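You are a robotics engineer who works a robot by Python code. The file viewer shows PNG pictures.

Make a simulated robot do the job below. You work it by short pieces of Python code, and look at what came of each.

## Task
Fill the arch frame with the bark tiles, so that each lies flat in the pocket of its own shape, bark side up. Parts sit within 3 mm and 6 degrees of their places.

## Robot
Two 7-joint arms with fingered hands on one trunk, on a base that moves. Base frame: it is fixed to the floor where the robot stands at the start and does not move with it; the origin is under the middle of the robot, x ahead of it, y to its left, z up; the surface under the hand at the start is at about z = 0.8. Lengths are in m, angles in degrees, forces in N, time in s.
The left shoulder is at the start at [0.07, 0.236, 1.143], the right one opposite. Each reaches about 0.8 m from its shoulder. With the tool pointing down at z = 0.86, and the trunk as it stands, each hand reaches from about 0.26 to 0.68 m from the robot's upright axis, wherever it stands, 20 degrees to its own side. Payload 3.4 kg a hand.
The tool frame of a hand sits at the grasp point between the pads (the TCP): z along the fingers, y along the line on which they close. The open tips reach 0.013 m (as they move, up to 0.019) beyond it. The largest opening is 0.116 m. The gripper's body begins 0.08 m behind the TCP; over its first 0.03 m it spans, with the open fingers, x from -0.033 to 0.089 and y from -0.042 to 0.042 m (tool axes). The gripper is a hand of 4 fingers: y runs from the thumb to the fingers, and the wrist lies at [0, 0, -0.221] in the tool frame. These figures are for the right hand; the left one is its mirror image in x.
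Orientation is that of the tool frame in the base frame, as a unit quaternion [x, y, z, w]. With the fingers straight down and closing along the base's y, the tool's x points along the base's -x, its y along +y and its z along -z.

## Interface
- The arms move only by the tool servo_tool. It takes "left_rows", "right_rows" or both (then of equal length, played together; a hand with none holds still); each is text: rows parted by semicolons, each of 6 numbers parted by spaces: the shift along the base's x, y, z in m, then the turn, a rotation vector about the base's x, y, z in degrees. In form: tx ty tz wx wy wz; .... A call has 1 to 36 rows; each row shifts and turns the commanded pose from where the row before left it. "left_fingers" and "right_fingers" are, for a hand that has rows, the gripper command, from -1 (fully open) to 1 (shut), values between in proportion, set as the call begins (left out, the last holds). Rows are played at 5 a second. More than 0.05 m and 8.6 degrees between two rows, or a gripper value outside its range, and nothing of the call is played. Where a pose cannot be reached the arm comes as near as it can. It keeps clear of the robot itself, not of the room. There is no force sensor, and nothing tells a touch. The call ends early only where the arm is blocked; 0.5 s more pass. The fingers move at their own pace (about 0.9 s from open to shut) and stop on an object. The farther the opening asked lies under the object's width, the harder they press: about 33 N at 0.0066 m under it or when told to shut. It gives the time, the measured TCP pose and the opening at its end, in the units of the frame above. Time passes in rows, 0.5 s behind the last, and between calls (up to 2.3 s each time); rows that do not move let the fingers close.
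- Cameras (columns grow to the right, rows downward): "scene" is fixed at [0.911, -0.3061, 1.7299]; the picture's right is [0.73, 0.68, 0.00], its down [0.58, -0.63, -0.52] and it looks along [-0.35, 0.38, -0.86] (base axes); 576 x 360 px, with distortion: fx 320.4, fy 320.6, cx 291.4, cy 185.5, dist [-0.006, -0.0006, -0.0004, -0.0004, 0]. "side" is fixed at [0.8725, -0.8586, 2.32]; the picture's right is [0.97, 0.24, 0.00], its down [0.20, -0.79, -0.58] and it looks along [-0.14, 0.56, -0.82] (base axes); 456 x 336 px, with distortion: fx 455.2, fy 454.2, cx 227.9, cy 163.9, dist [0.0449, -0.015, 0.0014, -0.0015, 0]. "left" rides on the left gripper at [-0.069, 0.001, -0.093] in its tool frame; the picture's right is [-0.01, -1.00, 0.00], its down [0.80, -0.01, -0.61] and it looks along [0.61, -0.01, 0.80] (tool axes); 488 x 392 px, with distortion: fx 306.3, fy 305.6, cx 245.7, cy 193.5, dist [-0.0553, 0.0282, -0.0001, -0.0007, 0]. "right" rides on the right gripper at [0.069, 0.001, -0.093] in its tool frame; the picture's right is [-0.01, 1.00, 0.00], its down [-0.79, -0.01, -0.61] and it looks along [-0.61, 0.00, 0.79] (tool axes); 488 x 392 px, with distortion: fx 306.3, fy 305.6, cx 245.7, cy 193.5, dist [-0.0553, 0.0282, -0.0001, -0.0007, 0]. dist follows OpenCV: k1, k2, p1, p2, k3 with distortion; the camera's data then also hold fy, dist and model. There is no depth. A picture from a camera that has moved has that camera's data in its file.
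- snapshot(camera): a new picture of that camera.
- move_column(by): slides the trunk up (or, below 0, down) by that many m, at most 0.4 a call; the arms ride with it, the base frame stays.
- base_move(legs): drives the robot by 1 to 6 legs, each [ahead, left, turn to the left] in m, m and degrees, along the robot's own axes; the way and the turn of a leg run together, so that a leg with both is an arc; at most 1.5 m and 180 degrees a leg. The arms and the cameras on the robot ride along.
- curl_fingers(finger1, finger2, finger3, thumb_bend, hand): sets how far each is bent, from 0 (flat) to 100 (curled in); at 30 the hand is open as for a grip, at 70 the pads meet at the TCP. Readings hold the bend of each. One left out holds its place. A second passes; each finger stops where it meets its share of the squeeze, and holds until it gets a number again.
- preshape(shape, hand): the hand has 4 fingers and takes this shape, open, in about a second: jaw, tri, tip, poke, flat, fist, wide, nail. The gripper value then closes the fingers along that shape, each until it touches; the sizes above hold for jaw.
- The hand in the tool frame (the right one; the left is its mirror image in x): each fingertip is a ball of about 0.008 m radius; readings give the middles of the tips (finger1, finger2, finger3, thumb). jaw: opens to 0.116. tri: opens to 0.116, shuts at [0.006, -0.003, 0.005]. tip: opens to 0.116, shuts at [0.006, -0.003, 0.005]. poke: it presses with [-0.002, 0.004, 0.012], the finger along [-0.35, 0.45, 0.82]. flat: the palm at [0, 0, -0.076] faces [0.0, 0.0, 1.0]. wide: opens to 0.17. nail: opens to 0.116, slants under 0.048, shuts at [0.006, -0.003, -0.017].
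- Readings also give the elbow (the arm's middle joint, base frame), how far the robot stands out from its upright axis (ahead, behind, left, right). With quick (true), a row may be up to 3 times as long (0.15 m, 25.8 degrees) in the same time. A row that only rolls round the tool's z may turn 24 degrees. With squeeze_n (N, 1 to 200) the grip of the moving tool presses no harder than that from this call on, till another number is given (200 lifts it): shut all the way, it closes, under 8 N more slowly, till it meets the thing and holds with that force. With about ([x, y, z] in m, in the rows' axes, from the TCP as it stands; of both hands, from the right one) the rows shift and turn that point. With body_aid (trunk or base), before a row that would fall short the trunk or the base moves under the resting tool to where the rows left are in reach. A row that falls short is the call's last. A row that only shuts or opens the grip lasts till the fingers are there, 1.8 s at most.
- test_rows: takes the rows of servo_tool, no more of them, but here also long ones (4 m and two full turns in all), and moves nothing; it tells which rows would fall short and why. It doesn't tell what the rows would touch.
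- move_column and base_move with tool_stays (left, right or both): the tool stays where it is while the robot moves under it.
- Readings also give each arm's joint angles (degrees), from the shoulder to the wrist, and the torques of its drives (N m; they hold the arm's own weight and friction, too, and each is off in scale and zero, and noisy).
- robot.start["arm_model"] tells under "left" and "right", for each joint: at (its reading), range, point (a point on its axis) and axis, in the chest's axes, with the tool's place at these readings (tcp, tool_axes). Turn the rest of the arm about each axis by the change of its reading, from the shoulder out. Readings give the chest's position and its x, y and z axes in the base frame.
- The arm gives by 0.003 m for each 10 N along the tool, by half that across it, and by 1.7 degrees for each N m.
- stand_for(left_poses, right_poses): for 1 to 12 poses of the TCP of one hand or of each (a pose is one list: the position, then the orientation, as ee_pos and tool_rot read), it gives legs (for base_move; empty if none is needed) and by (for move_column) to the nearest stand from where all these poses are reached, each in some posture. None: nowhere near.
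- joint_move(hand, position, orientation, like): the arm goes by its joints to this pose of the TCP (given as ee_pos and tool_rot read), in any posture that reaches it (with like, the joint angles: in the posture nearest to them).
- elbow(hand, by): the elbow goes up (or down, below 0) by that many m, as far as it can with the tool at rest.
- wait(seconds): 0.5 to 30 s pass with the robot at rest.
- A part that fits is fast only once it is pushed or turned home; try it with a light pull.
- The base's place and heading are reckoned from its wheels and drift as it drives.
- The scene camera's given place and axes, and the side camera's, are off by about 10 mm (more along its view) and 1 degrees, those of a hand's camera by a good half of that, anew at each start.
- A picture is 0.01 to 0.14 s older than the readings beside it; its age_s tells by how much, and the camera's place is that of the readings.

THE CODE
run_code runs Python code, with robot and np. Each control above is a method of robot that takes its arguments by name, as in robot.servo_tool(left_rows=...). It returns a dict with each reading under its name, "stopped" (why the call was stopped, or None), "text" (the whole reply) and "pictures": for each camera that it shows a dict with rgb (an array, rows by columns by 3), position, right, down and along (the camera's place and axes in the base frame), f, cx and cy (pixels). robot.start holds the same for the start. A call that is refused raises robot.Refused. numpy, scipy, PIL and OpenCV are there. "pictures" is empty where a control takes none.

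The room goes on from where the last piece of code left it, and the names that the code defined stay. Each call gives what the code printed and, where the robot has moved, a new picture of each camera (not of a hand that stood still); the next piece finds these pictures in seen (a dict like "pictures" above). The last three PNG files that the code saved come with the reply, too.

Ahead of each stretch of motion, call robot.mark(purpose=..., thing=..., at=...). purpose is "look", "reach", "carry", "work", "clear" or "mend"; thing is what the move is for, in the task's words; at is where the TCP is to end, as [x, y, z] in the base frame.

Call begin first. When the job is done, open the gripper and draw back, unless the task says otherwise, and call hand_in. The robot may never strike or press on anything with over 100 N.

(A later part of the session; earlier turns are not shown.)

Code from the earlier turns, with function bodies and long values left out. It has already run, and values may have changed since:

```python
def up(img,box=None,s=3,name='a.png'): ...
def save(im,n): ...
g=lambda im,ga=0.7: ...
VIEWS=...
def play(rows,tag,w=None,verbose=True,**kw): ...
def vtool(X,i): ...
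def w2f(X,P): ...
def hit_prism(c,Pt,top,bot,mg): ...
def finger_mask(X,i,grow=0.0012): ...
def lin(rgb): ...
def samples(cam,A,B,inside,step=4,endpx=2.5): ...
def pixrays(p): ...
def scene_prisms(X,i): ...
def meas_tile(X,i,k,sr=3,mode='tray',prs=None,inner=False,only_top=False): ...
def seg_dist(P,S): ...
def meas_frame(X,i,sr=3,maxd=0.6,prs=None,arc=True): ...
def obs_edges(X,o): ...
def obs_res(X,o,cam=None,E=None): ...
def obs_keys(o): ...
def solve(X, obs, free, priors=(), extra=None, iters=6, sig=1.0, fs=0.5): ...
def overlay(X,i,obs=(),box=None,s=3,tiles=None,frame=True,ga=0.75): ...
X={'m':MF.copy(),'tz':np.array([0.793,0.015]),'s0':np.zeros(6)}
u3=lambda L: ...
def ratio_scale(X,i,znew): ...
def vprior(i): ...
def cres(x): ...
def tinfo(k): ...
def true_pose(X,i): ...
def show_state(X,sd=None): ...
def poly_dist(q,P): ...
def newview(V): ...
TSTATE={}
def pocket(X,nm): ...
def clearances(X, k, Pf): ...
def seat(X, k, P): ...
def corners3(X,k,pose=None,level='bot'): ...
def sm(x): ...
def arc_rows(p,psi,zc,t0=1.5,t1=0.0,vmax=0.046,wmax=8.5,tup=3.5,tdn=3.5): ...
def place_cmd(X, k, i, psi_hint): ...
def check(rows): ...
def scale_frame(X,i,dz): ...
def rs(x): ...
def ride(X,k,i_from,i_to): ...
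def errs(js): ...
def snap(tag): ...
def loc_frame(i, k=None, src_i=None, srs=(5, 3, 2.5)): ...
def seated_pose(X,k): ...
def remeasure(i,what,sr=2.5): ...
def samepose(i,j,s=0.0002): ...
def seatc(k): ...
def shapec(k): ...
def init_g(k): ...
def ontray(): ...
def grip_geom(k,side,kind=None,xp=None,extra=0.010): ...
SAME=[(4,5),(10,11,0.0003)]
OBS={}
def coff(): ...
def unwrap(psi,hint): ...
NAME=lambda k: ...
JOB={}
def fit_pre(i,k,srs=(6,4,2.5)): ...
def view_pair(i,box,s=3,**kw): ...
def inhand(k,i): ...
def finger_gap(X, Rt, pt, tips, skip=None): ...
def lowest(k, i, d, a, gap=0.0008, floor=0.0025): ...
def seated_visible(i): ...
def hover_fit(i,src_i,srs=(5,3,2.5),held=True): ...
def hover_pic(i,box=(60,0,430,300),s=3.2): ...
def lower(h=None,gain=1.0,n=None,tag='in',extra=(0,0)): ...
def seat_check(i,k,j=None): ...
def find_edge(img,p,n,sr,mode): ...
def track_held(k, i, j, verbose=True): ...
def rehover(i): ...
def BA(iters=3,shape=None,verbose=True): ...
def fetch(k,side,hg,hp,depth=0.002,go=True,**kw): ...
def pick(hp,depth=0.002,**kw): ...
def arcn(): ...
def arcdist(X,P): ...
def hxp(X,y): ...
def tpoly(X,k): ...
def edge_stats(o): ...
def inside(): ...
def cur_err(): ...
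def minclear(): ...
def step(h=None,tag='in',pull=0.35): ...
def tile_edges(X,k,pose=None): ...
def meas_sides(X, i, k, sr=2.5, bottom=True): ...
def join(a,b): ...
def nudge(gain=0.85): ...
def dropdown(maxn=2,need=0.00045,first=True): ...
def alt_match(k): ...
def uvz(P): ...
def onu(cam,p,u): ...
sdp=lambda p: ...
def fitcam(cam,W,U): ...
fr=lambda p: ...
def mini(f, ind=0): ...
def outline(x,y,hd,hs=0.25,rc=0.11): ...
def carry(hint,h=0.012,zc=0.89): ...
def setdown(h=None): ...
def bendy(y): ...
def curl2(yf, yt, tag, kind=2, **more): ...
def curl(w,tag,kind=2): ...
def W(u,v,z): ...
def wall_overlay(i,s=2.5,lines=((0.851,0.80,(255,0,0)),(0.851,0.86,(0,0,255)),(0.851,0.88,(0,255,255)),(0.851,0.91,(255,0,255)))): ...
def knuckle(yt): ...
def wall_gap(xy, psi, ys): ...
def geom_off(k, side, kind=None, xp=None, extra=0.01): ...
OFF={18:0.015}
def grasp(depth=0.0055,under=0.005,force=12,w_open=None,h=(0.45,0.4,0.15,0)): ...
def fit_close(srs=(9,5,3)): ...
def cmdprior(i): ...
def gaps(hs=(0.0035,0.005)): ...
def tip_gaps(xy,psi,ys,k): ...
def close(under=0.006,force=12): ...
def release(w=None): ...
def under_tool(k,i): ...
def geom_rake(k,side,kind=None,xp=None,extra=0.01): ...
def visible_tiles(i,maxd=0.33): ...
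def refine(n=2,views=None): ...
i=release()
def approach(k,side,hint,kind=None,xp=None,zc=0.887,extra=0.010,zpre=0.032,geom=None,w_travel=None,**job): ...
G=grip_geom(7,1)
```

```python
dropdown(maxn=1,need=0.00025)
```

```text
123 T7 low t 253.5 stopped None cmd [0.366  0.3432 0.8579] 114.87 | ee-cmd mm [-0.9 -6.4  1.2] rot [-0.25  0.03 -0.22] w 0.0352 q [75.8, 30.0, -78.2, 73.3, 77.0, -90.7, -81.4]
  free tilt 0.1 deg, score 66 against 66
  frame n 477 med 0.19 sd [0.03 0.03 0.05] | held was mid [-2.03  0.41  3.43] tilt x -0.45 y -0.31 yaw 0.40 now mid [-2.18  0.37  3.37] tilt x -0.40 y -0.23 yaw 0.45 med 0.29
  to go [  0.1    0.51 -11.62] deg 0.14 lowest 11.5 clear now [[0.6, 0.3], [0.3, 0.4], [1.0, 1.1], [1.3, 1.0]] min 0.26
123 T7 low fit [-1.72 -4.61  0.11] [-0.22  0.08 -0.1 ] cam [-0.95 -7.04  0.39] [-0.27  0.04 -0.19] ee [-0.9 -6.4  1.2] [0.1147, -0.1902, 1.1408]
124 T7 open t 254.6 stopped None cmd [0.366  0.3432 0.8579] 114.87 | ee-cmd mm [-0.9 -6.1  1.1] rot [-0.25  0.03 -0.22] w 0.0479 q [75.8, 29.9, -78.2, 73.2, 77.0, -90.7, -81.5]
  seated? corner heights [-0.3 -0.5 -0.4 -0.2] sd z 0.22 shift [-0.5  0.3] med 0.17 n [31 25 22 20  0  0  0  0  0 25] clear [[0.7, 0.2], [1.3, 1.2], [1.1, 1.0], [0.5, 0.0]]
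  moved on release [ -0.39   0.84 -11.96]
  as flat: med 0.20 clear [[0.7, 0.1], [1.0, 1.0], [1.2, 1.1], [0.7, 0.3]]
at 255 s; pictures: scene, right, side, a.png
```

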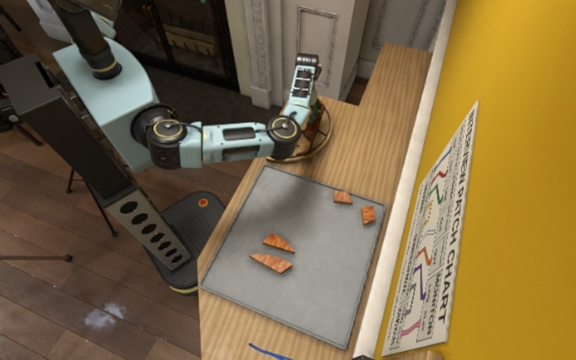

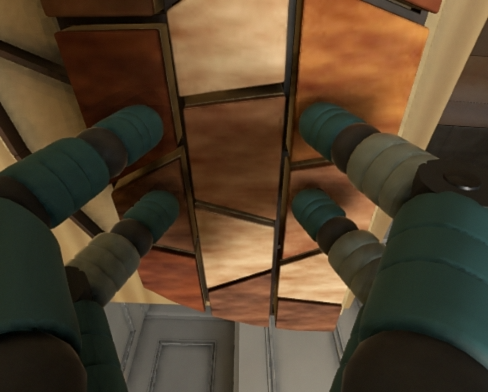

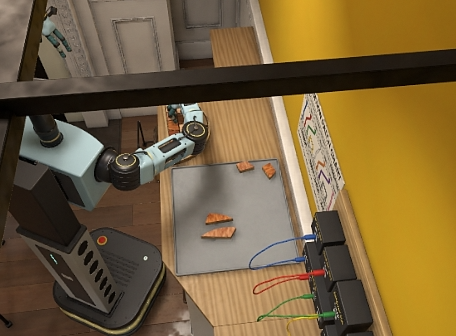

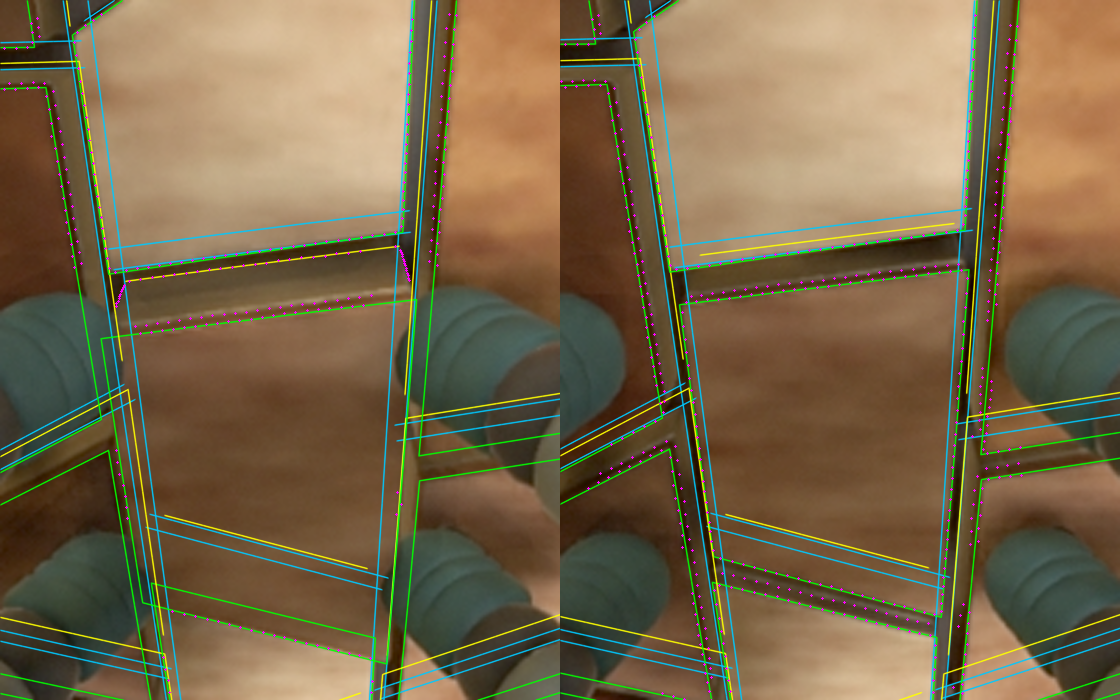

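```python
G=grip_geom(4,1); print({k:G[k] for k in ('kind','psi','w','own','near')},uvz(np.c_[G['tips'],np.zeros(4)]).tolist())
fetch(4,1,33,114.5,depth=0.0003,w_travel='keep'); print(alt_match(4))
```

```text
{'kind': 4, 'psi': np.float64(32.78724810931149), 'w': np.float64(0.0373495784980868), 'own': array([-0.00267191, -0.00244458, -0.0023329 , -0.00264641]), 'near': (5, np.float64(0.042689413933881086))} [[0.6748, -0.1099, 0.0], [0.712, -0.1021, 0.0], [0.6991, -0.0401, 0.0], [0.6619, -0.0479, 0.0]]
125 T4 pre t 258.7 stopped None cmd [0.6693 0.1799 0.8573] 32.79 | ee-cmd mm [-1.8 -6.6 -0.1] rot [ 0.06 -0.22  0.21] w 0.0476 q [65.4, 80.0, -72.2, 87.9, 86.0, -83.2, -34.2]
T4 B5 w 37.6 clear 0.68 sd 0.04 rms 0.17 n 134 | off [-0.   0.4] yaw -0.1 own [-2.5 -2.5 -2.5 -2.5] near T5 42.7 tz [0.8059 0.0192]
126 T4 down t 259.8 stopped None cmd [0.6693 0.1802 0.8291] 32.66 | ee-cmd mm [-0.2 -7.  -1.6] rot [ 0.    0.   -0.25] w 0.0476 q [62.6, 78.7, -73.3, 86.3, 85.4, -79.3, -34.0]
  torques [-0.06, 0.1, 0.08] off [ 0.2 -0. ] z 0.1
127 T4 close t 260.9 stopped None cmd [0.6693 0.1802 0.8291] 32.66 | ee-cmd mm [-0.1 -7.  -1.5] rot [ 0.    0.   -0.25] w 0.034 q [62.6, 78.7, -73.3, 86.3, 85.4, -79.2, -34.0]
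shift mm [0.09 0.13] deg -0.38 rms 0.34 clear 0.70 sd 0.03 mid [-4.44  0.08  3.67] tilt x -0.22 y 0.04 yaw 0.17 tips [[0.0193, 0.0236, 0.0031], [-0.0189, 0.0239, 0.0034], [-0.0195, -0.0236, 0.0038], [0.0193, -0.0246, 0.0042]]
128 T4 hover t 264.9 stopped None cmd [0.4066 0.2536 0.8621] 114.68 | ee-cmd mm [-2.3 -7.8 -0. ] rot [-0.12 -0.19 -0.03] w 0.0342 q [71.2, 50.6, -76.4, 101.4, 78.1, -91.3, -74.2]
  free tilt 0.2 deg, score 71 against 71
  frame n 490 med 0.15 sd [0.05 0.04 0.06] | held was mid [-4.44  0.08  3.67] tilt x -0.22 y 0.04 yaw 0.17 now mid [-4.45  0.21  3.76] tilt x -0.36 y -0.11 yaw 0.31 med 0.16
  to go [  0.64   0.41 -15.08] deg 0.02 lowest 11.0 clear now [[-0.0, -0.1], [0.7, 0.6], [1.4, 1.5], [0.5, 0.4]] min -0.07
128 T4 hover fit [-2.05 -4.58 -0.22] [-0.18 -0.02  0.13] cam [-2.41 -7.21  1.  ] [-0.11 -0.06  0.03] ee [-2.3 -7.8 -0. ] [0.1153, -0.1898, 1.1407]
[(np.float64(0.31), 'B5'), (np.float64(1.43), 'B6'), (np.float64(2.54), 'C3')]
at 265 s; pictures: scene, right, side, a.png
```

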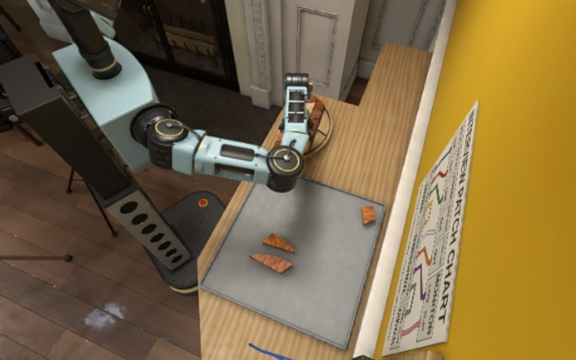

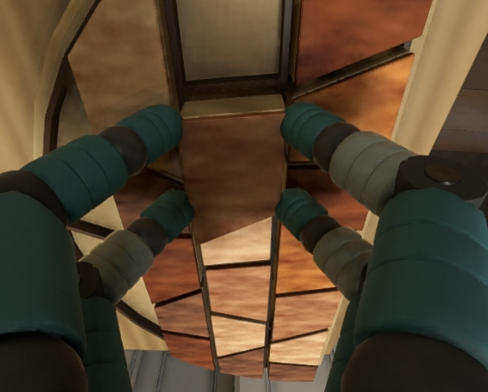

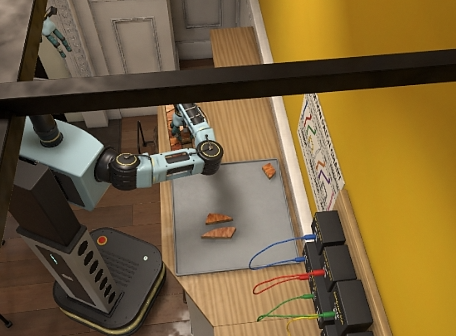

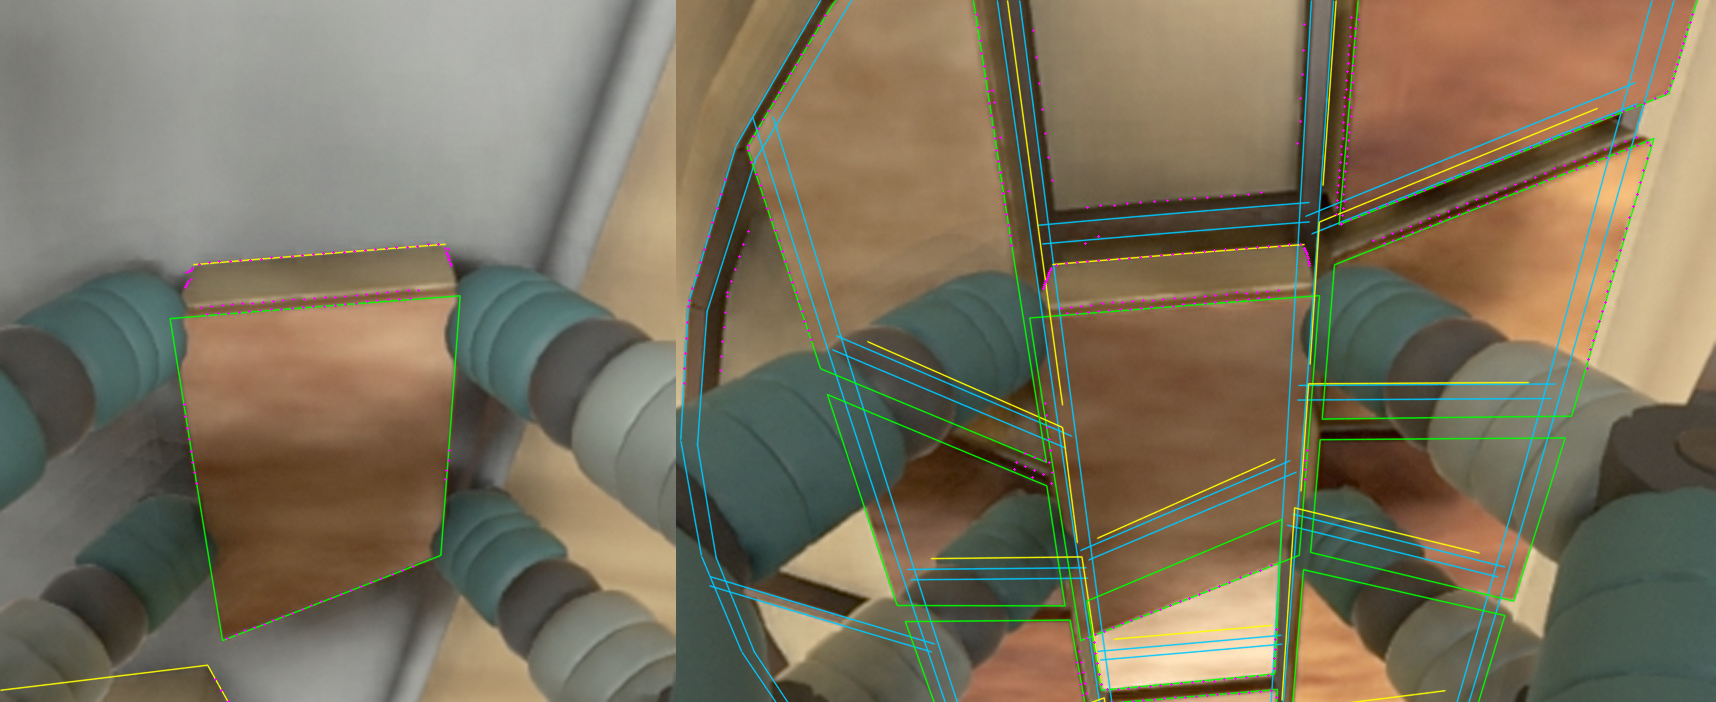

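```python
FOFF=np.array([-0.0018,-0.0046,-0.0002])
dropdown(maxn=1,need=0.00025)
```

```text
129 T4 low t 265.9 stopped None cmd [0.4071 0.254  0.8581] 114.7 | ee-cmd mm [-1.2 -7.5  0. ] rot [-0.12 -0.19 -0.05] w 0.0342 q [70.8, 50.6, -76.6, 101.1, 77.7, -90.8, -74.5]
  free tilt 0.0 deg, score 74 against 74
  frame n 499 med 0.16 sd [0.04 0.04 0.05] | held was mid [-4.44  0.08  3.67] tilt x -0.22 y 0.04 yaw 0.17 now mid [-4.43  0.2   3.71] tilt x -0.31 y 0.12 yaw 0.24 med 0.16
  to go [-5.500e-01  1.000e-02 -1.089e+01] deg -0.05 lowest 11.0 clear now [[1.2, 1.2], [0.4, 0.4], [0.1, 0.3], [1.1, 1.1]] min 0.15
129 T4 low fit [-1.38 -4.54 -0.38] [-0.2  -0.06  0.11] cam [-1.6  -6.86 -0.46] [-0.2  -0.17  0.01] ee [-1.2 -7.5  0. ] [0.1153, -0.1898, 1.1407]
130 T4 fine t 266.2 stopped None cmd [0.4067 0.254  0.8582] 114.7 | ee-cmd mm [-0.8 -7.8  0.4] rot [-0.06 -0.1  -0.05] w 0.0342 q [70.8, 50.7, -76.5, 101.2, 77.7, -90.8, -74.4]
  free tilt 0.1 deg, score 74 against 74
  frame n 495 med 0.15 sd [0.04 0.04 0.05] | held was mid [-4.44  0.08  3.67] tilt x -0.22 y 0.04 yaw 0.17 now mid [-4.43  0.19  3.71] tilt x -0.32 y 0.14 yaw 0.24 med 0.16
  to go [ -0.54   0.37 -11.34] deg -0.06 lowest 11.0 clear now [[1.0, 1.1], [0.1, 0.1], [0.3, 0.4], [1.3, 1.3]] min 0.08
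130 T4 fine fit [-0.92 -4.91 -0.04] [-0.18 -0.06  0.1 ] cam [-1.04 -7.15 -0.15] [-0.19 -0.15  0.01] ee [-0.8 -7.8  0.4] [0.1153, -0.1899, 1.1407]
at 266 s; pictures: scene, right, side, a.png
```

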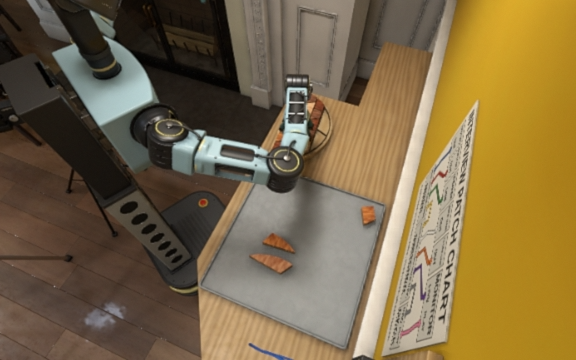

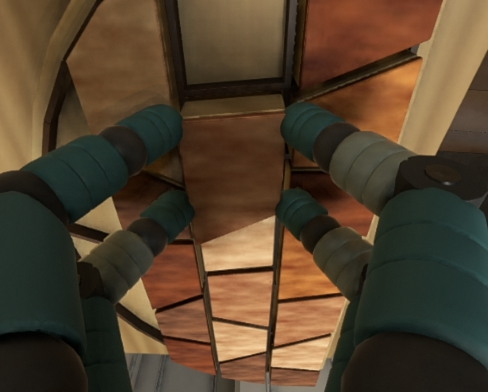

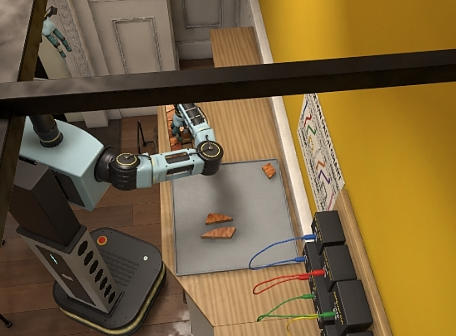

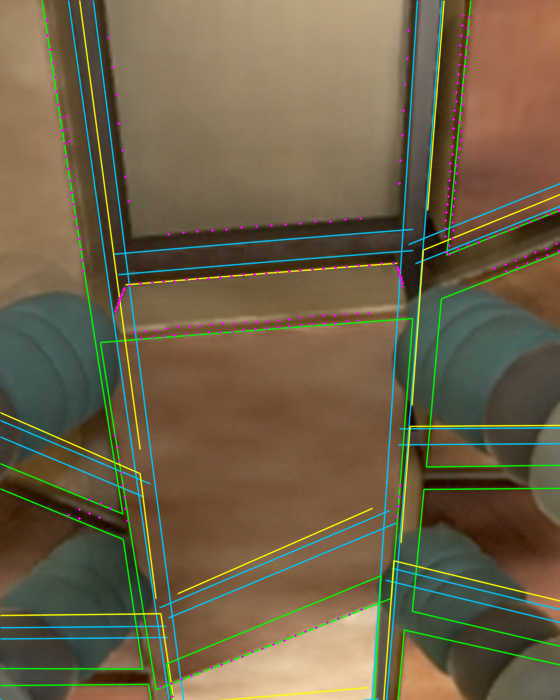

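```python
print(VIEWS[130]['r']['text'][-300:])
j=snap('T4 still'); VIEWS[j]['tiles']=dict(TSTATE); hover_fit(j,130,srs=(4,3,2.5)); print(minclear())
```

```text
about the tool's z of: [250.0, -90.0]
trunk travel left (down, up): [-0.649, 0.291]
robot x, y, heading: [0.1164, -0.1965, 81.2]
stands out: [0.574, 0.263, 0.512, 0.5]
chest position: [0.1153, -0.1899, 1.1407]
chest axes: [[0.1527, 0.9883, -0.0028], [-0.9883, 0.1527, -0.0003], [0.0002, 0.0028, 1.0]]
  free tilt 0.0 deg, score 73 against 73
  frame n 495 med 0.15 sd [0.04 0.04 0.05] | held was mid [-4.44  0.08  3.67] tilt x -0.22 y 0.04 yaw 0.17 now mid [-4.43  0.2   3.7 ] tilt x -0.31 y 0.10 yaw 0.25 med 0.17
  to go [ -0.55   0.37 -11.35] deg -0.04 lowest 11.0 clear now [[1.1, 1.1], [0.1, 0.1], [0.3, 0.4], [1.3, 1.3]] min 0.07
131 T4 still fit [-0.92 -4.91 -0.04] [-0.18 -0.06  0.1 ] cam [-1.04 -7.15 -0.15] [-0.19 -0.15  0.01] ee [-0.8 -7.8  0.4] [0.1153, -0.1899, 1.1407]
7.210383365718952e-05
at 266 s; pictures: none, as the robot has not moved
```

```python
i=nudge(0.65)
ims=[hover_pic(i,(140,0,340,250),2.8)]
if minclear()>=0.00022 and not JOB['tilted']: i=release(); ims.append(hover_pic(i,(140,0,340,250),2.8))
save(np.hstack(ims),'a.png')
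```

```text
132 T4 fine t 266.6 stopped None cmd [0.4063 0.2543 0.8578] 114.7 | ee-cmd mm [-0.9 -7.7  0.4] rot [-0.12 -0.19 -0.05] w 0.0342 q [70.8, 50.6, -76.6, 101.1, 77.7, -90.8, -74.4]
  free tilt 0.1 deg, score 75 against 74
  frame n 505 med 0.16 sd [0.04 0.04 0.05] | held was mid [-4.44  0.08  3.67] tilt x -0.22 y 0.04 yaw 0.17 now mid [-4.44  0.16  3.72] tilt x -0.33 y 0.17 yaw 0.22 med 0.16
  to go [ -0.08   0.06 -10.99] deg -0.06 lowest 11.0 clear now [[0.7, 0.8], [0.6, 0.6], [0.6, 0.7], [0.8, 0.8]] min 0.58
132 T4 fine fit [-1.04 -4.86 -0.03] [-0.18 -0.05  0.09] cam [-1.26 -7.09 -0.2 ] [-0.19 -0.16 -0.  ] ee [-0.9 -7.7  0.4] [0.1153, -0.1899, 1.1407]
133 T4 open t 267.6 stopped None cmd [0.4063 0.2543 0.8578] 114.7 | ee-cmd mm [-1.8 -7.1  0.5] rot [-0.12 -0.19 -0.05] w 0.0481 q [70.8, 50.5, -76.6, 101.1, 77.7, -90.8, -74.4]
  seated? corner heights [-0.6 -0.9 -1.  -0.5] sd z 0.22 shift [-0.3  0.4] med 0.20 n [23 25 30 21  0  0  0  0  0 24] clear [[0.8, 0.3], [1.5, 1.0], [1.1, 0.4], [0.5, 0.0]]
  moved on release [ -0.41   0.52 -11.75]
  as flat: med 0.31 clear [[0.8, 0.3], [1.0, 0.5], [1.1, 0.5], [1.0, 0.5]]
at 268 s; pictures: scene, right, side, a.png
```

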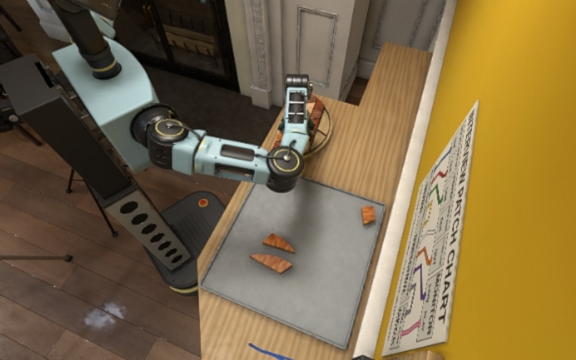

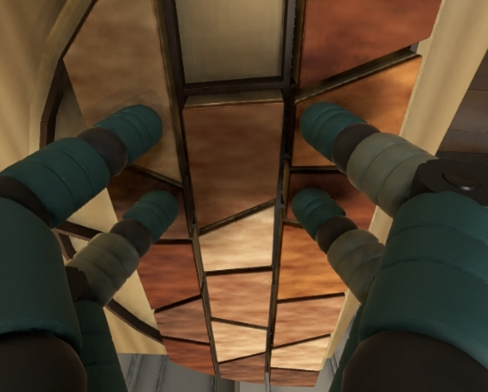

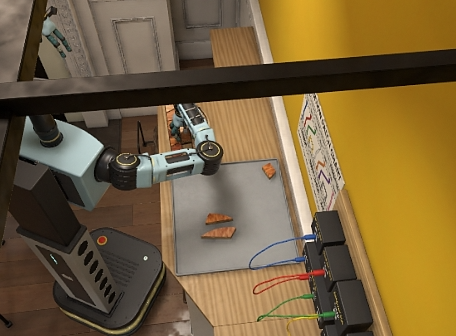

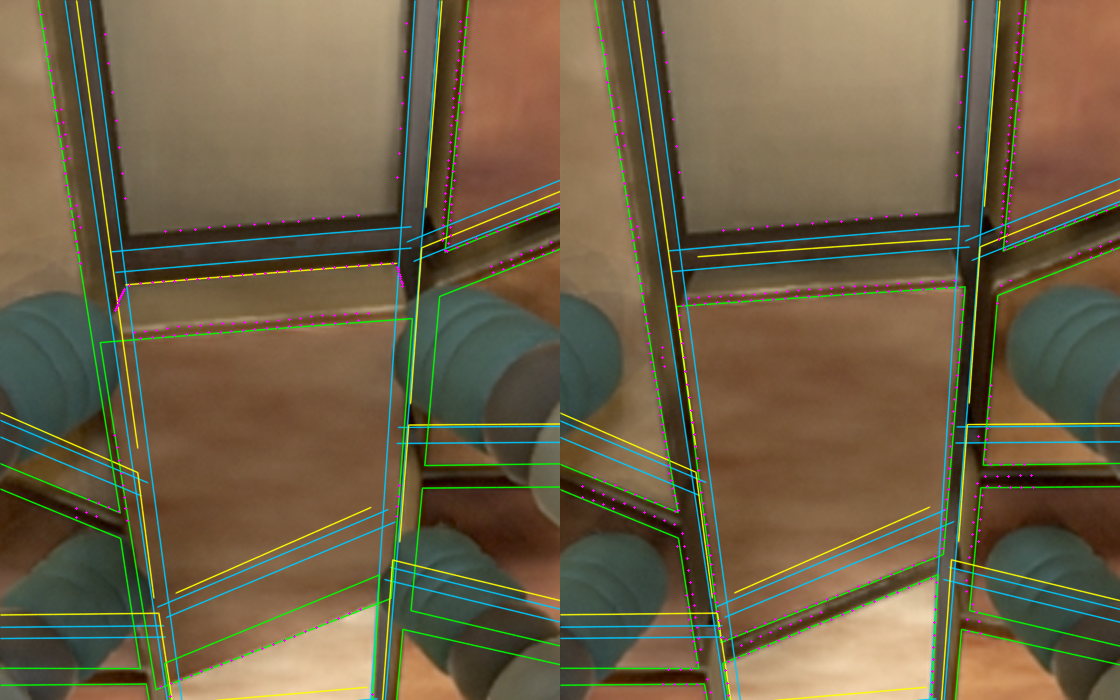

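```python
JOB.clear(); OFF[5]=-0.025
G=geom_off(5,1,None,None,0.056); y=G['w']/2+0.028+0.008; print({k:G[k] for k in ('kind','psi','w','own','lo','hi')},wall_gap(G['xy'],G['psi'],[y,y,-y,-y]),wall_gap(G['xy'],G['psi'],[.032,.032,-.032,-.032]),tip_gaps(G['xy'],G['psi'],[y,y,-y,-y],5))
assert wall_gap(G['xy'],G['psi'],[y,y,-y,-y]).max()<0.8375
fetch(5,1,132,114.5,go=False,w_travel='keep',geom=geom_off,extra=0.056); i=JOB['pre']; errs([i]); print(alt_match(5),VIEWS[i]['r']['right_joint torques'][4:])
G=geom_off(5,1,None,None,0.056); print(wall_gap(G['xy'],G['psi'],[y,y,-y,-y]),tip_gaps(G['xy'],G['psi'],[y,y,-y,-y],5))
```

```text
{'kind': 4, 'psi': np.float64(132.0001130846653), 'w': np.float64(0.03759013081464134), 'own': array([-0.00242482, -0.00256525, -0.00257736, -0.00246807]), 'lo': np.float64(-0.025395687638145405), 'hi': np.float64(0.017784073356742335)} [0.727  0.7134 0.8215 0.8351] [0.7477 0.7341 0.8149 0.8286] {5: [53.0, 52.9, 2.9, 3.1]}
134 T5 pre t 271.4 stopped None cmd [0.7529 0.1739 0.8573] 132.0 | ee-cmd mm [-1.3 -7.1  0.3] rot [ 0.21 -0.09 -0.05] w 0.0486 q [65.1, 76.2, -69.8, 67.5, 86.2, -83.8, -150.3]
T5 B6 w 37.6 clear 0.69 sd 0.07 rms 0.33 n 106 | off [0.9 1.9] yaw -0.1 own [-2.4 -2.6 -2.6 -2.5] near T11 182.3 tz [0.8059 0.0192]
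stopped before the grip
134 T5 pre fit [-2.01 -5.65  0.31] [-0.01  0.1   0.13] cam [-0.78 -8.75 -0.2 ] [0.05 0.04 0.03] ee [-1.3 -7.1  0.3] [0.1165, -0.1904, 1.1431]
[(np.float64(0.5), 'B6'), (np.float64(1.18), 'B5'), (np.float64(2.46), 'C3')] [-0.2, 0.04, 0.11]
[0.727  0.7134 0.8215 0.8351] {5: [53.0, 52.9, 3.0, 3.1]}
at 271 s; pictures: scene, right, side, a.png
```

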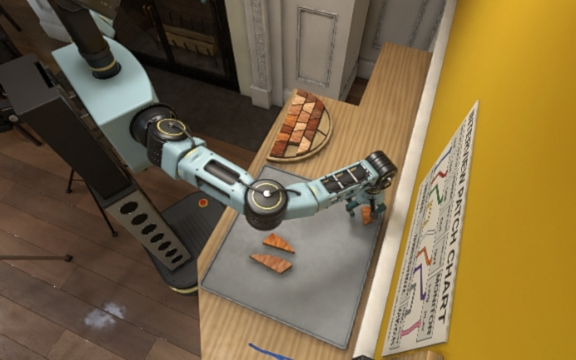

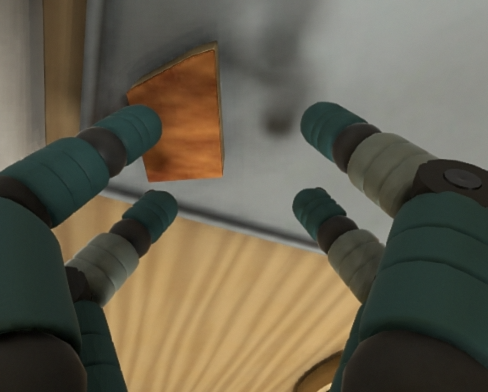

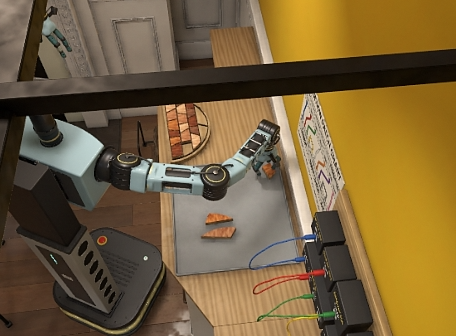

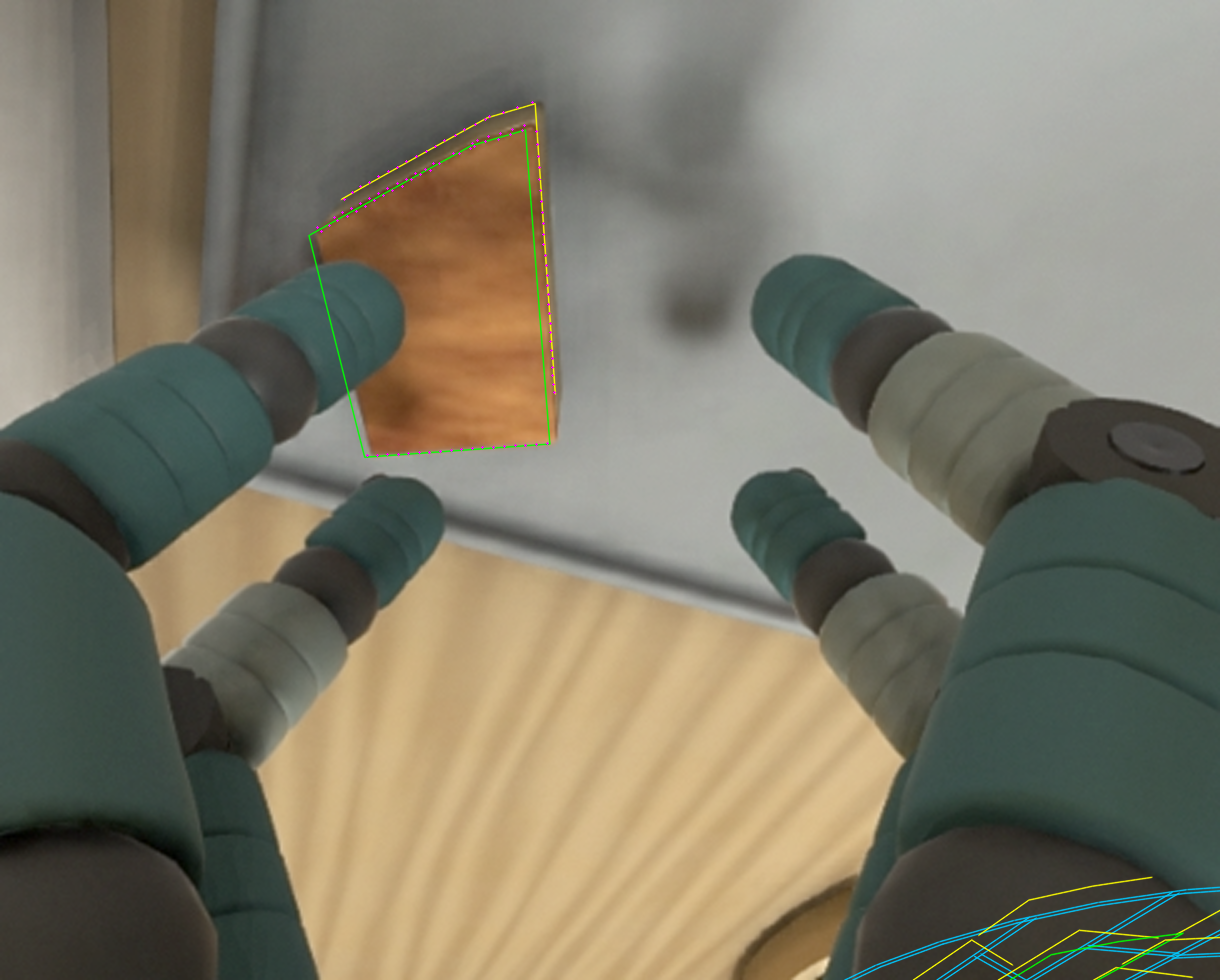

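```python
Rt,pt=vtool(X,i); X['v%d'%i][:3]-=Rt[:,1]*0.0015
for sr in (2.5,2.5,2.0):
    remeasure(i,[5],sr); solve(X,[OBS[(i,5)]],{'v%d'%i:None},[vprior(i)],[cmdprior(i)])
G=fit_pre(i,5,srs=(2.0,)); errs([i]); print(alt_match(5),(tinfo(5)[2]*1e3).round(1).tolist())
save(view_pair(i,(100,20,260,200),6),'a.png')
```

```text
T5 B6 w 37.6 clear 0.69 sd 0.07 rms 0.41 n 108 | off [0.9 1.8] yaw -0.1 own [-2.4 -2.6 -2.6 -2.5] near T11 182.3 tz [0.8059 0.0192]
134 T5 pre fit [-2.01 -5.63  0.31] [-0.01  0.1   0.13] cam [-0.78 -8.75 -0.2 ] [0.05 0.04 0.03] ee [-1.3 -7.1  0.3] [0.1165, -0.1904, 1.1431]
[(np.float64(0.51), 'B6'), (np.float64(1.17), 'B5'), (np.float64(2.46), 'C3')] [[-25.4, -18.0], [33.5, -17.9], [17.7, 19.5], [-28.0, 19.7]]
at 271 s; pictures: a.png
```

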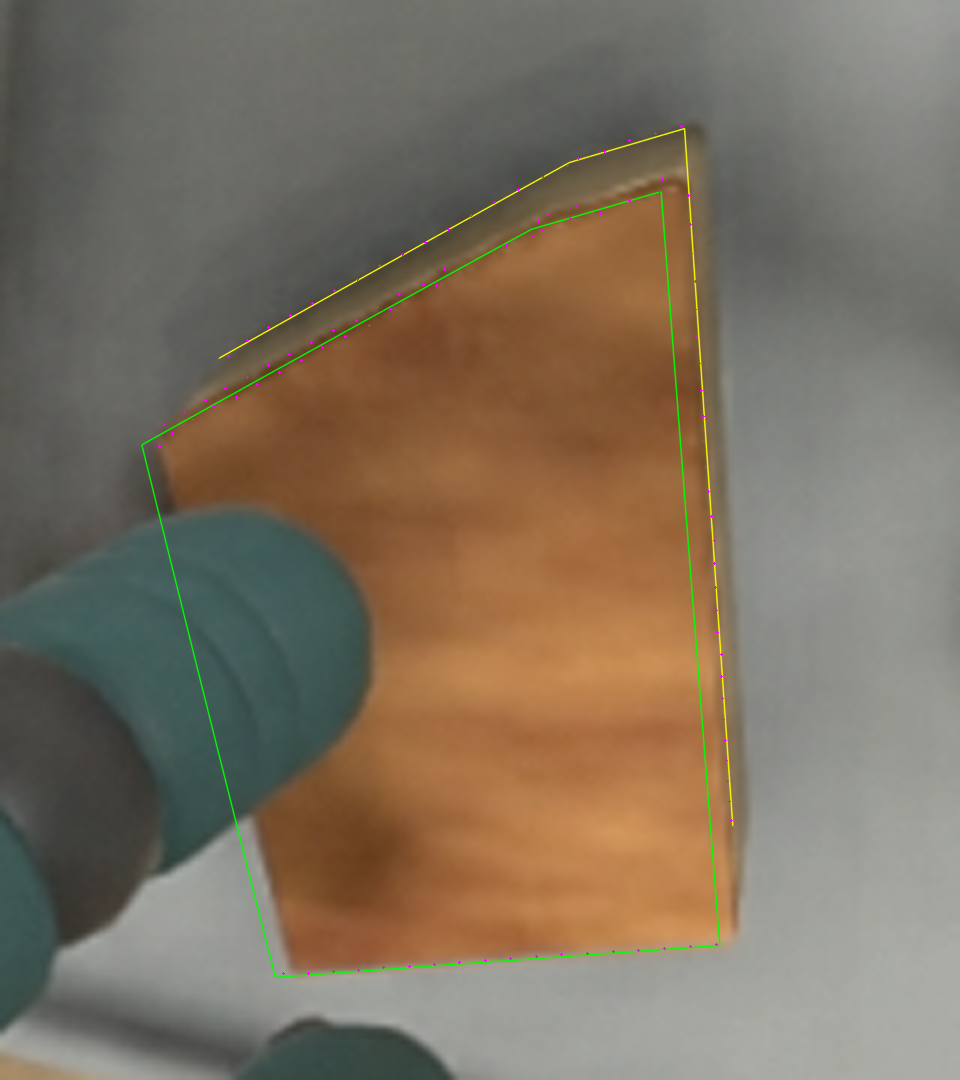

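```python
o=OBS[(i,5)]; n=len(tpoly(X,5)); kp=o['e']!=n+0; o=dict(o,e=o['e'][kp],p=o['p'][kp],d=o['d'][kp])
man=[(3,(160,455)),(3,(172,503)),(3,(254,826)),(3,(272,895)),(3,(290,962)),(n,(706,150)),(n,(714,300)),(n,(724,480)),(n,(735,650)),(n,(744,790))]
p=np.array([m[1] for m in man]*3)/6-0.42+[100,20]; o=join(o,dict(e=np.array([m[0] for m in man]*3),p=p,d=pixrays(p))); OBS[(i,5)]=o
X['v%d'%i][:3]-=Rt[:,1]*0.0013; solve(X,[o],{'v%d'%i:None},[vprior(i)],[cmdprior(i)]); BA(3,verbose=False); errs([i]); print(obs_res(X,o).std(),alt_match(5))
Rt,pt=vtool(X,i); G=geom_off(5,1,None,None,0.056); print((G['xy']-pt[:2])*1e3)
save(view_pair(i,(100,20,260,200),5),'a.png')
```

```text
134 T5 pre fit [-1.41 -4.34 -0.16] [0.01 0.09 0.14] cam [-0.78 -8.75 -0.2 ] [0.05 0.04 0.03] ee [-1.3 -7.1  0.3] [0.1165, -0.1904, 1.1431]
0.30760657223159893 [(np.float64(0.54), 'B6'), (np.float64(1.23), 'B5'), (np.float64(2.47), 'C3')]
[0.27334655 0.42160221]
at 271 s; pictures: a.png
```

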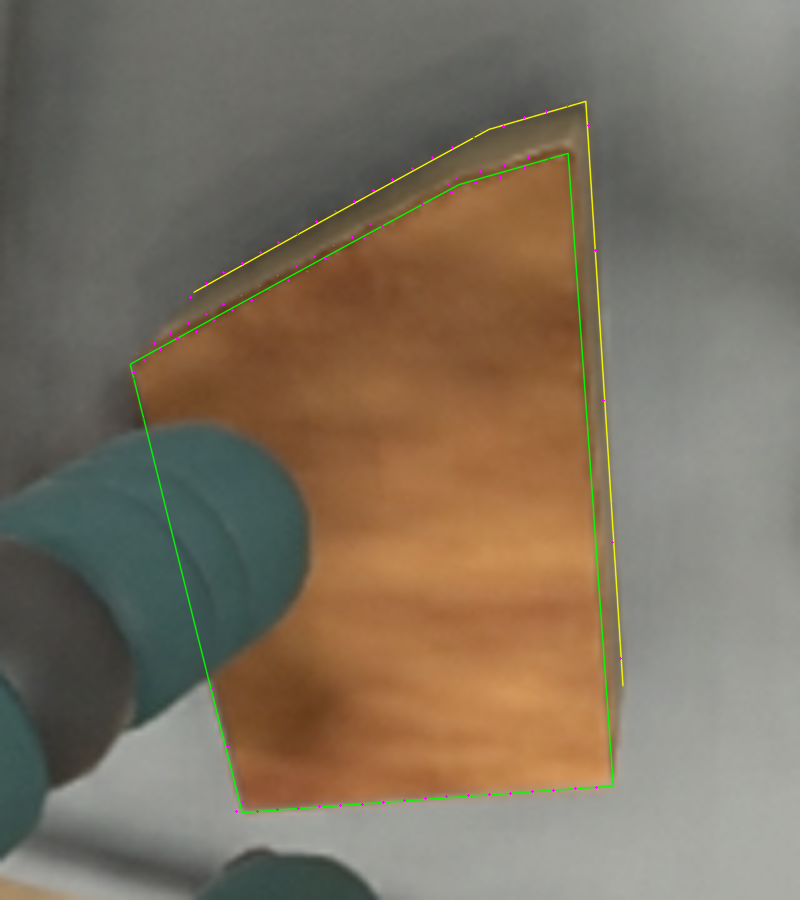

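```python
i2=grasp(depth=0.0004,under=0.006,w_open=G['w']+0.056)
print(alt_match(5)); save(np.hstack([hover_pic(JOB['down'],(60,0,370,270),2.6),hover_pic(i2,(60,0,370,270),2.6)]),'a.png')
```

```text
135 T5 down t 272.6 stopped None cmd [0.7531 0.1743 0.8288] 131.99 | ee-cmd mm [-1.3 -8.5  0.3] rot [ 0.15  0.06 -0.04] w 0.0931 q [62.0, 74.7, -70.5, 65.5, 86.7, -79.9, -150.9]
  torques [-0.11, 0.12, 0.04] off [0.1 0.4] z -0.3
136 T5 close t 273.7 stopped None cmd [0.7531 0.1743 0.8288] 131.99 | ee-cmd mm [-1.4 -8.7  0.2] rot [ 0.21 -0.09 -0.04] w 0.0366 q [61.9, 74.8, -70.5, 65.7, 86.7, -79.8, -150.8]
shift mm [-19.44 -16.48] deg -3.38 rms 0.37 clear 0.68 sd 0.13 mid [2.29 0.16 3.36] tilt x -0.15 y -0.24 yaw 3.39 tips [[0.0187, 0.0283, 0.0051], [-0.0195, 0.0273, 0.0055], [-0.0188, -0.0278, 0.0057], [0.0192, -0.0256, 0.0053]]
[(np.float64(0.55), 'B6'), (np.float64(1.25), 'B5'), (np.float64(2.45), 'C3')]
at 274 s; pictures: scene, right, side, a.png
```

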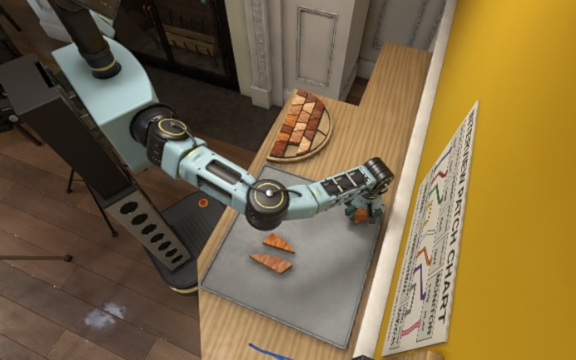

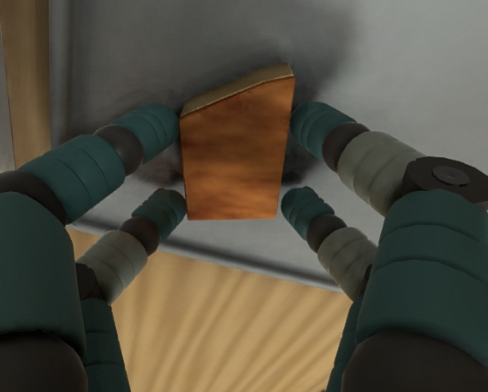

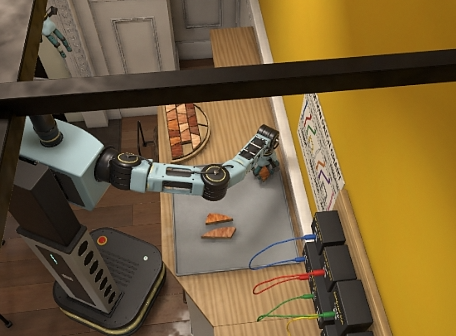

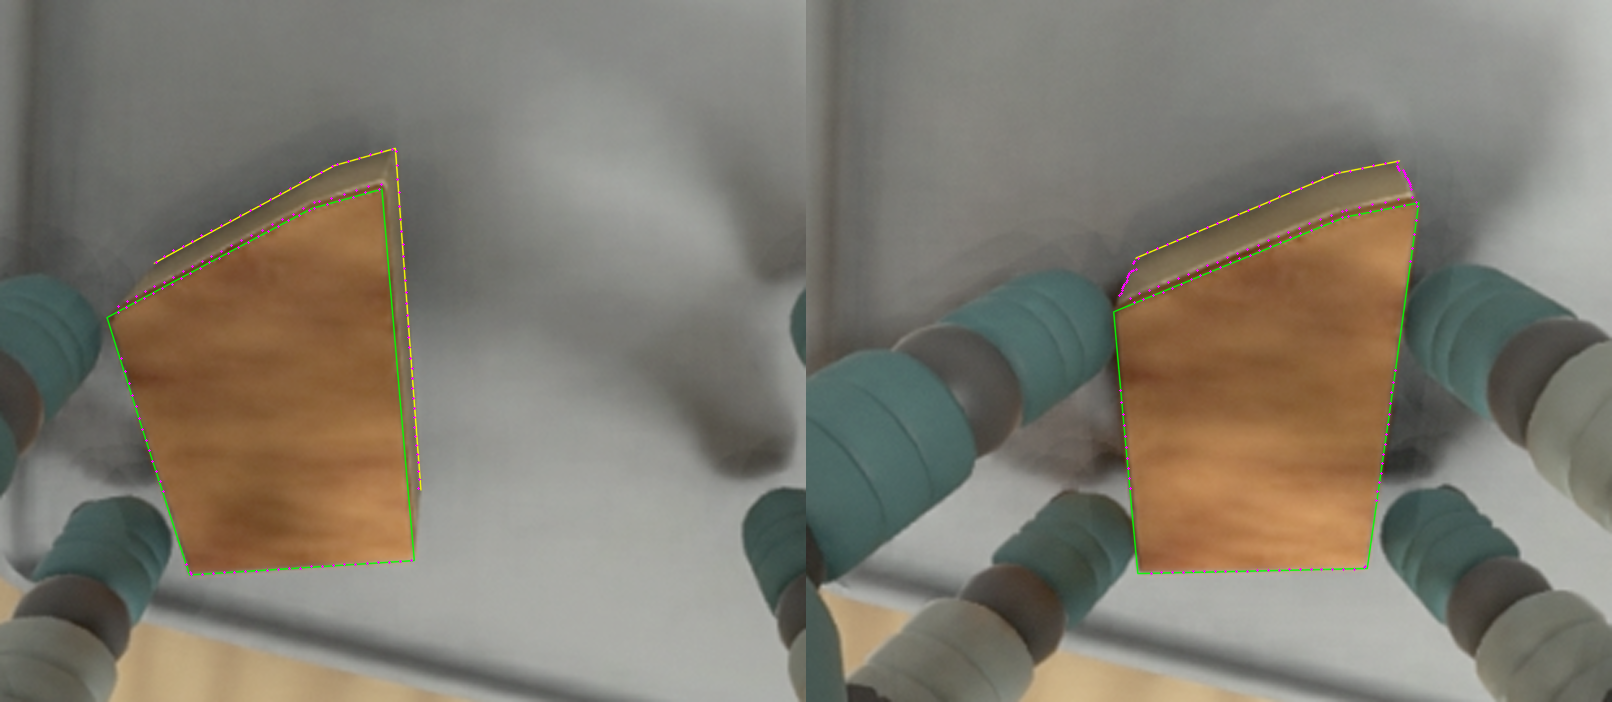

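```python
r=robot.snapshot(camera='right'); print({k:v for k,v in r.items() if k not in ('pictures',)})
print(VIEWS[136]['r']['text'][:1500])
a=np.hstack([VIEWS[136]['cam']['rgb'][30:260,130:350],r['pictures']['right']['rgb'][30:260,130:350]]); up(g(a),None,3.5,'a.png');
```

```text
{'stopped': None, 'text': 'taken', 'taken': ''}
t: 273.7
left_ee_pos: [-0.1395, 0.3292, 1.1292]
left_tool_rot: [-0.652, 0.759, 0.0, 0.0]
left_grip_width: 0.1162
left_shape: jaw
left_bend: [30.0, 30.0, 30.0, 30.0]
left_fingertips: [[-0.0192, 0.0661, 0.0058], [0.0194, 0.0661, 0.0051], [0.0192, -0.0666, 0.0048], [-0.0195, -0.0663, 0.0047]]
left_joint angles: [114.8, 56.7, -86.5, 84.5, -77.8, 115.1, -58.9]
left_joint torques: [11.06, -3.23, 5.82, -0.73, -0.06, -0.02, -0.03]
left_elbow: [-0.2957, 0.099, 1.2158]
right_ee_pos: [0.7517, 0.1656, 0.829]
right_tool_rot: [0.913, -0.407, 0.0, -0.002]
right_grip_width: 0.0366
right_shape: tip
right_bend: [56.0, 57.0, 56.0, 58.0]
right_fingertips: [[0.0187, 0.0283, 0.0051], [-0.0195, 0.0273, 0.0055], [-0.0188, -0.0278, 0.0057], [0.0192, -0.0256, 0.0053]]
right_joint angles: [61.9, 74.8, -70.5, 65.7, 86.7, -79.8, -150.8]
right_joint torques: [10.49, 6.64, 8.32, -1.73, -0.15, 0.07, 0.07]
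right_elbow: [0.6256, -0.1116, 1.1054]
right joints allow a turn about the tool's z of: [320.0, -20.0]
trunk travel left (down, up): [-0.649, 0.291]
robot x, y, heading: [0.1164, -0.1965, 81.2]
stands out: [0.574, 0.263, 0.511, 0.654]
chest position: [0.1165, -0.1904, 1.1431]
chest axes: [[0.1527, 0.9883, -0.0025], [-0.9883, 0.1527, 0.0006], [0.001, 0.0024, 1.0]]
at 274 s; pictures: a.png
```

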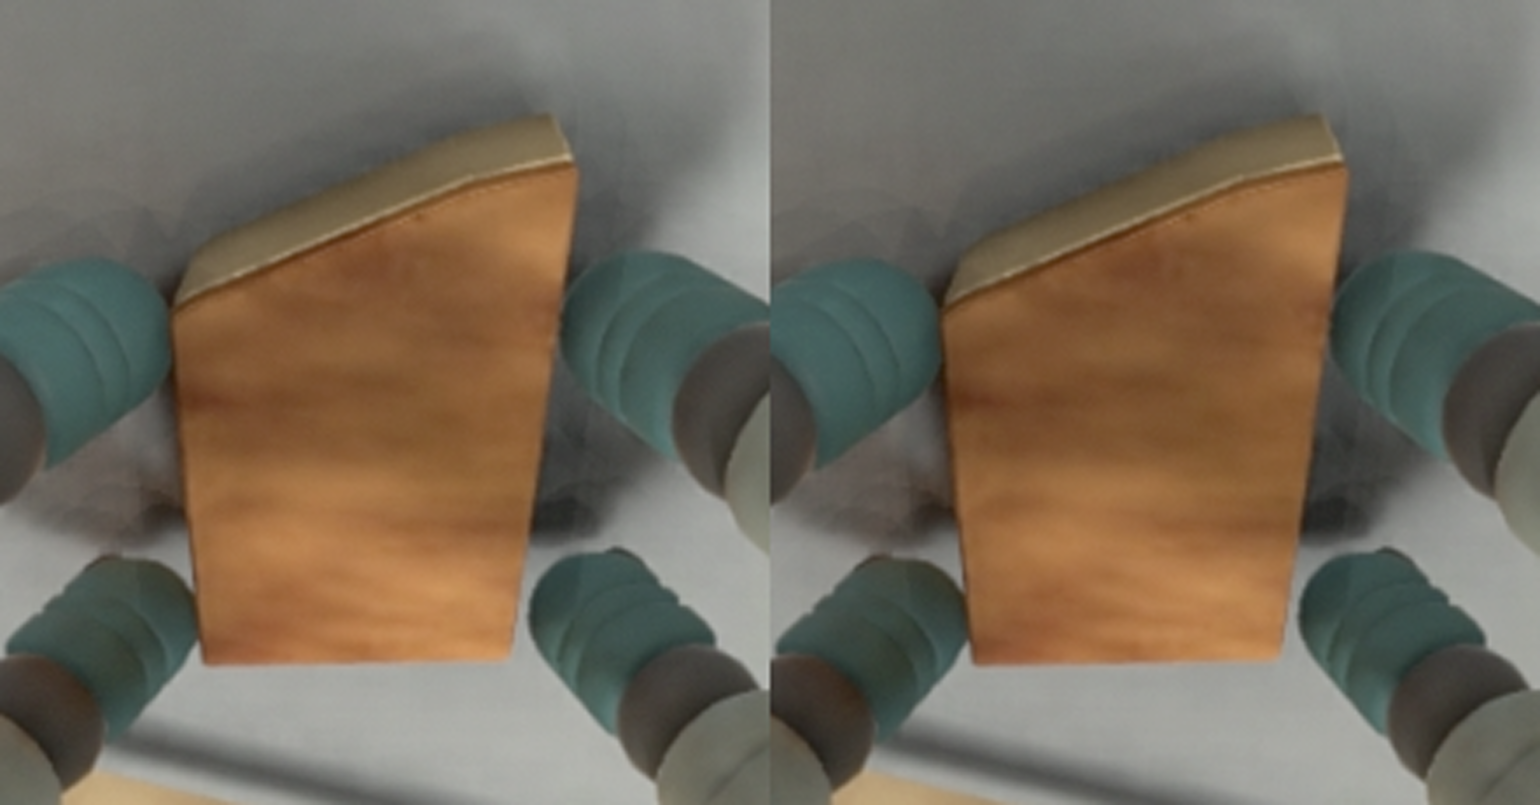

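```python
old=JOB['close']; i2=newview(play(np.zeros((1,6)),'T5 close2',w=JOB['w']-0.0095,squeeze_n=12)); nm='p5_%d'%i2; X[nm]=X['p5_%d'%old].copy(); VIEWS[i2]['tiles'][5]=nm
SAME.append((JOB['down'],i2)); JOB['close']=i2; X['v%d'%i2]=X['v%d'%old].copy(); solve(X,[],{'v%d'%i2:None},[],[samepose(old,i2)])
remeasure(old,[5],2.5)
fit_close((9,6,4,3)); print(alt_match(5)); save(hover_pic(i2,(110,0,370,270),3.2),'a.png')
```

```text
137 T5 close2 t 274.3 stopped None cmd [0.7531 0.1743 0.8288] 131.99 | ee-cmd mm [-1.4 -8.7  0.1] rot [ 0.21 -0.09 -0.04] w 0.0333 q [61.9, 74.8, -70.5, 65.7, 86.7, -79.8, -150.8]
shift mm [-19.71 -16.81] deg -2.41 rms 0.44 clear 0.68 sd 0.12 mid [2.29 0.62 2.72] tilt x 0.11 y -0.48 yaw 2.43 tips [[0.0191, 0.0246, 0.0053], [-0.0188, 0.0238, 0.0044], [-0.0188, -0.0247, 0.0041], [0.019, -0.0232, 0.0046]]
[(np.float64(0.55), 'B6'), (np.float64(1.24), 'B5'), (np.float64(2.46), 'C3')]
at 274 s; pictures: scene, right, side, a.png
```

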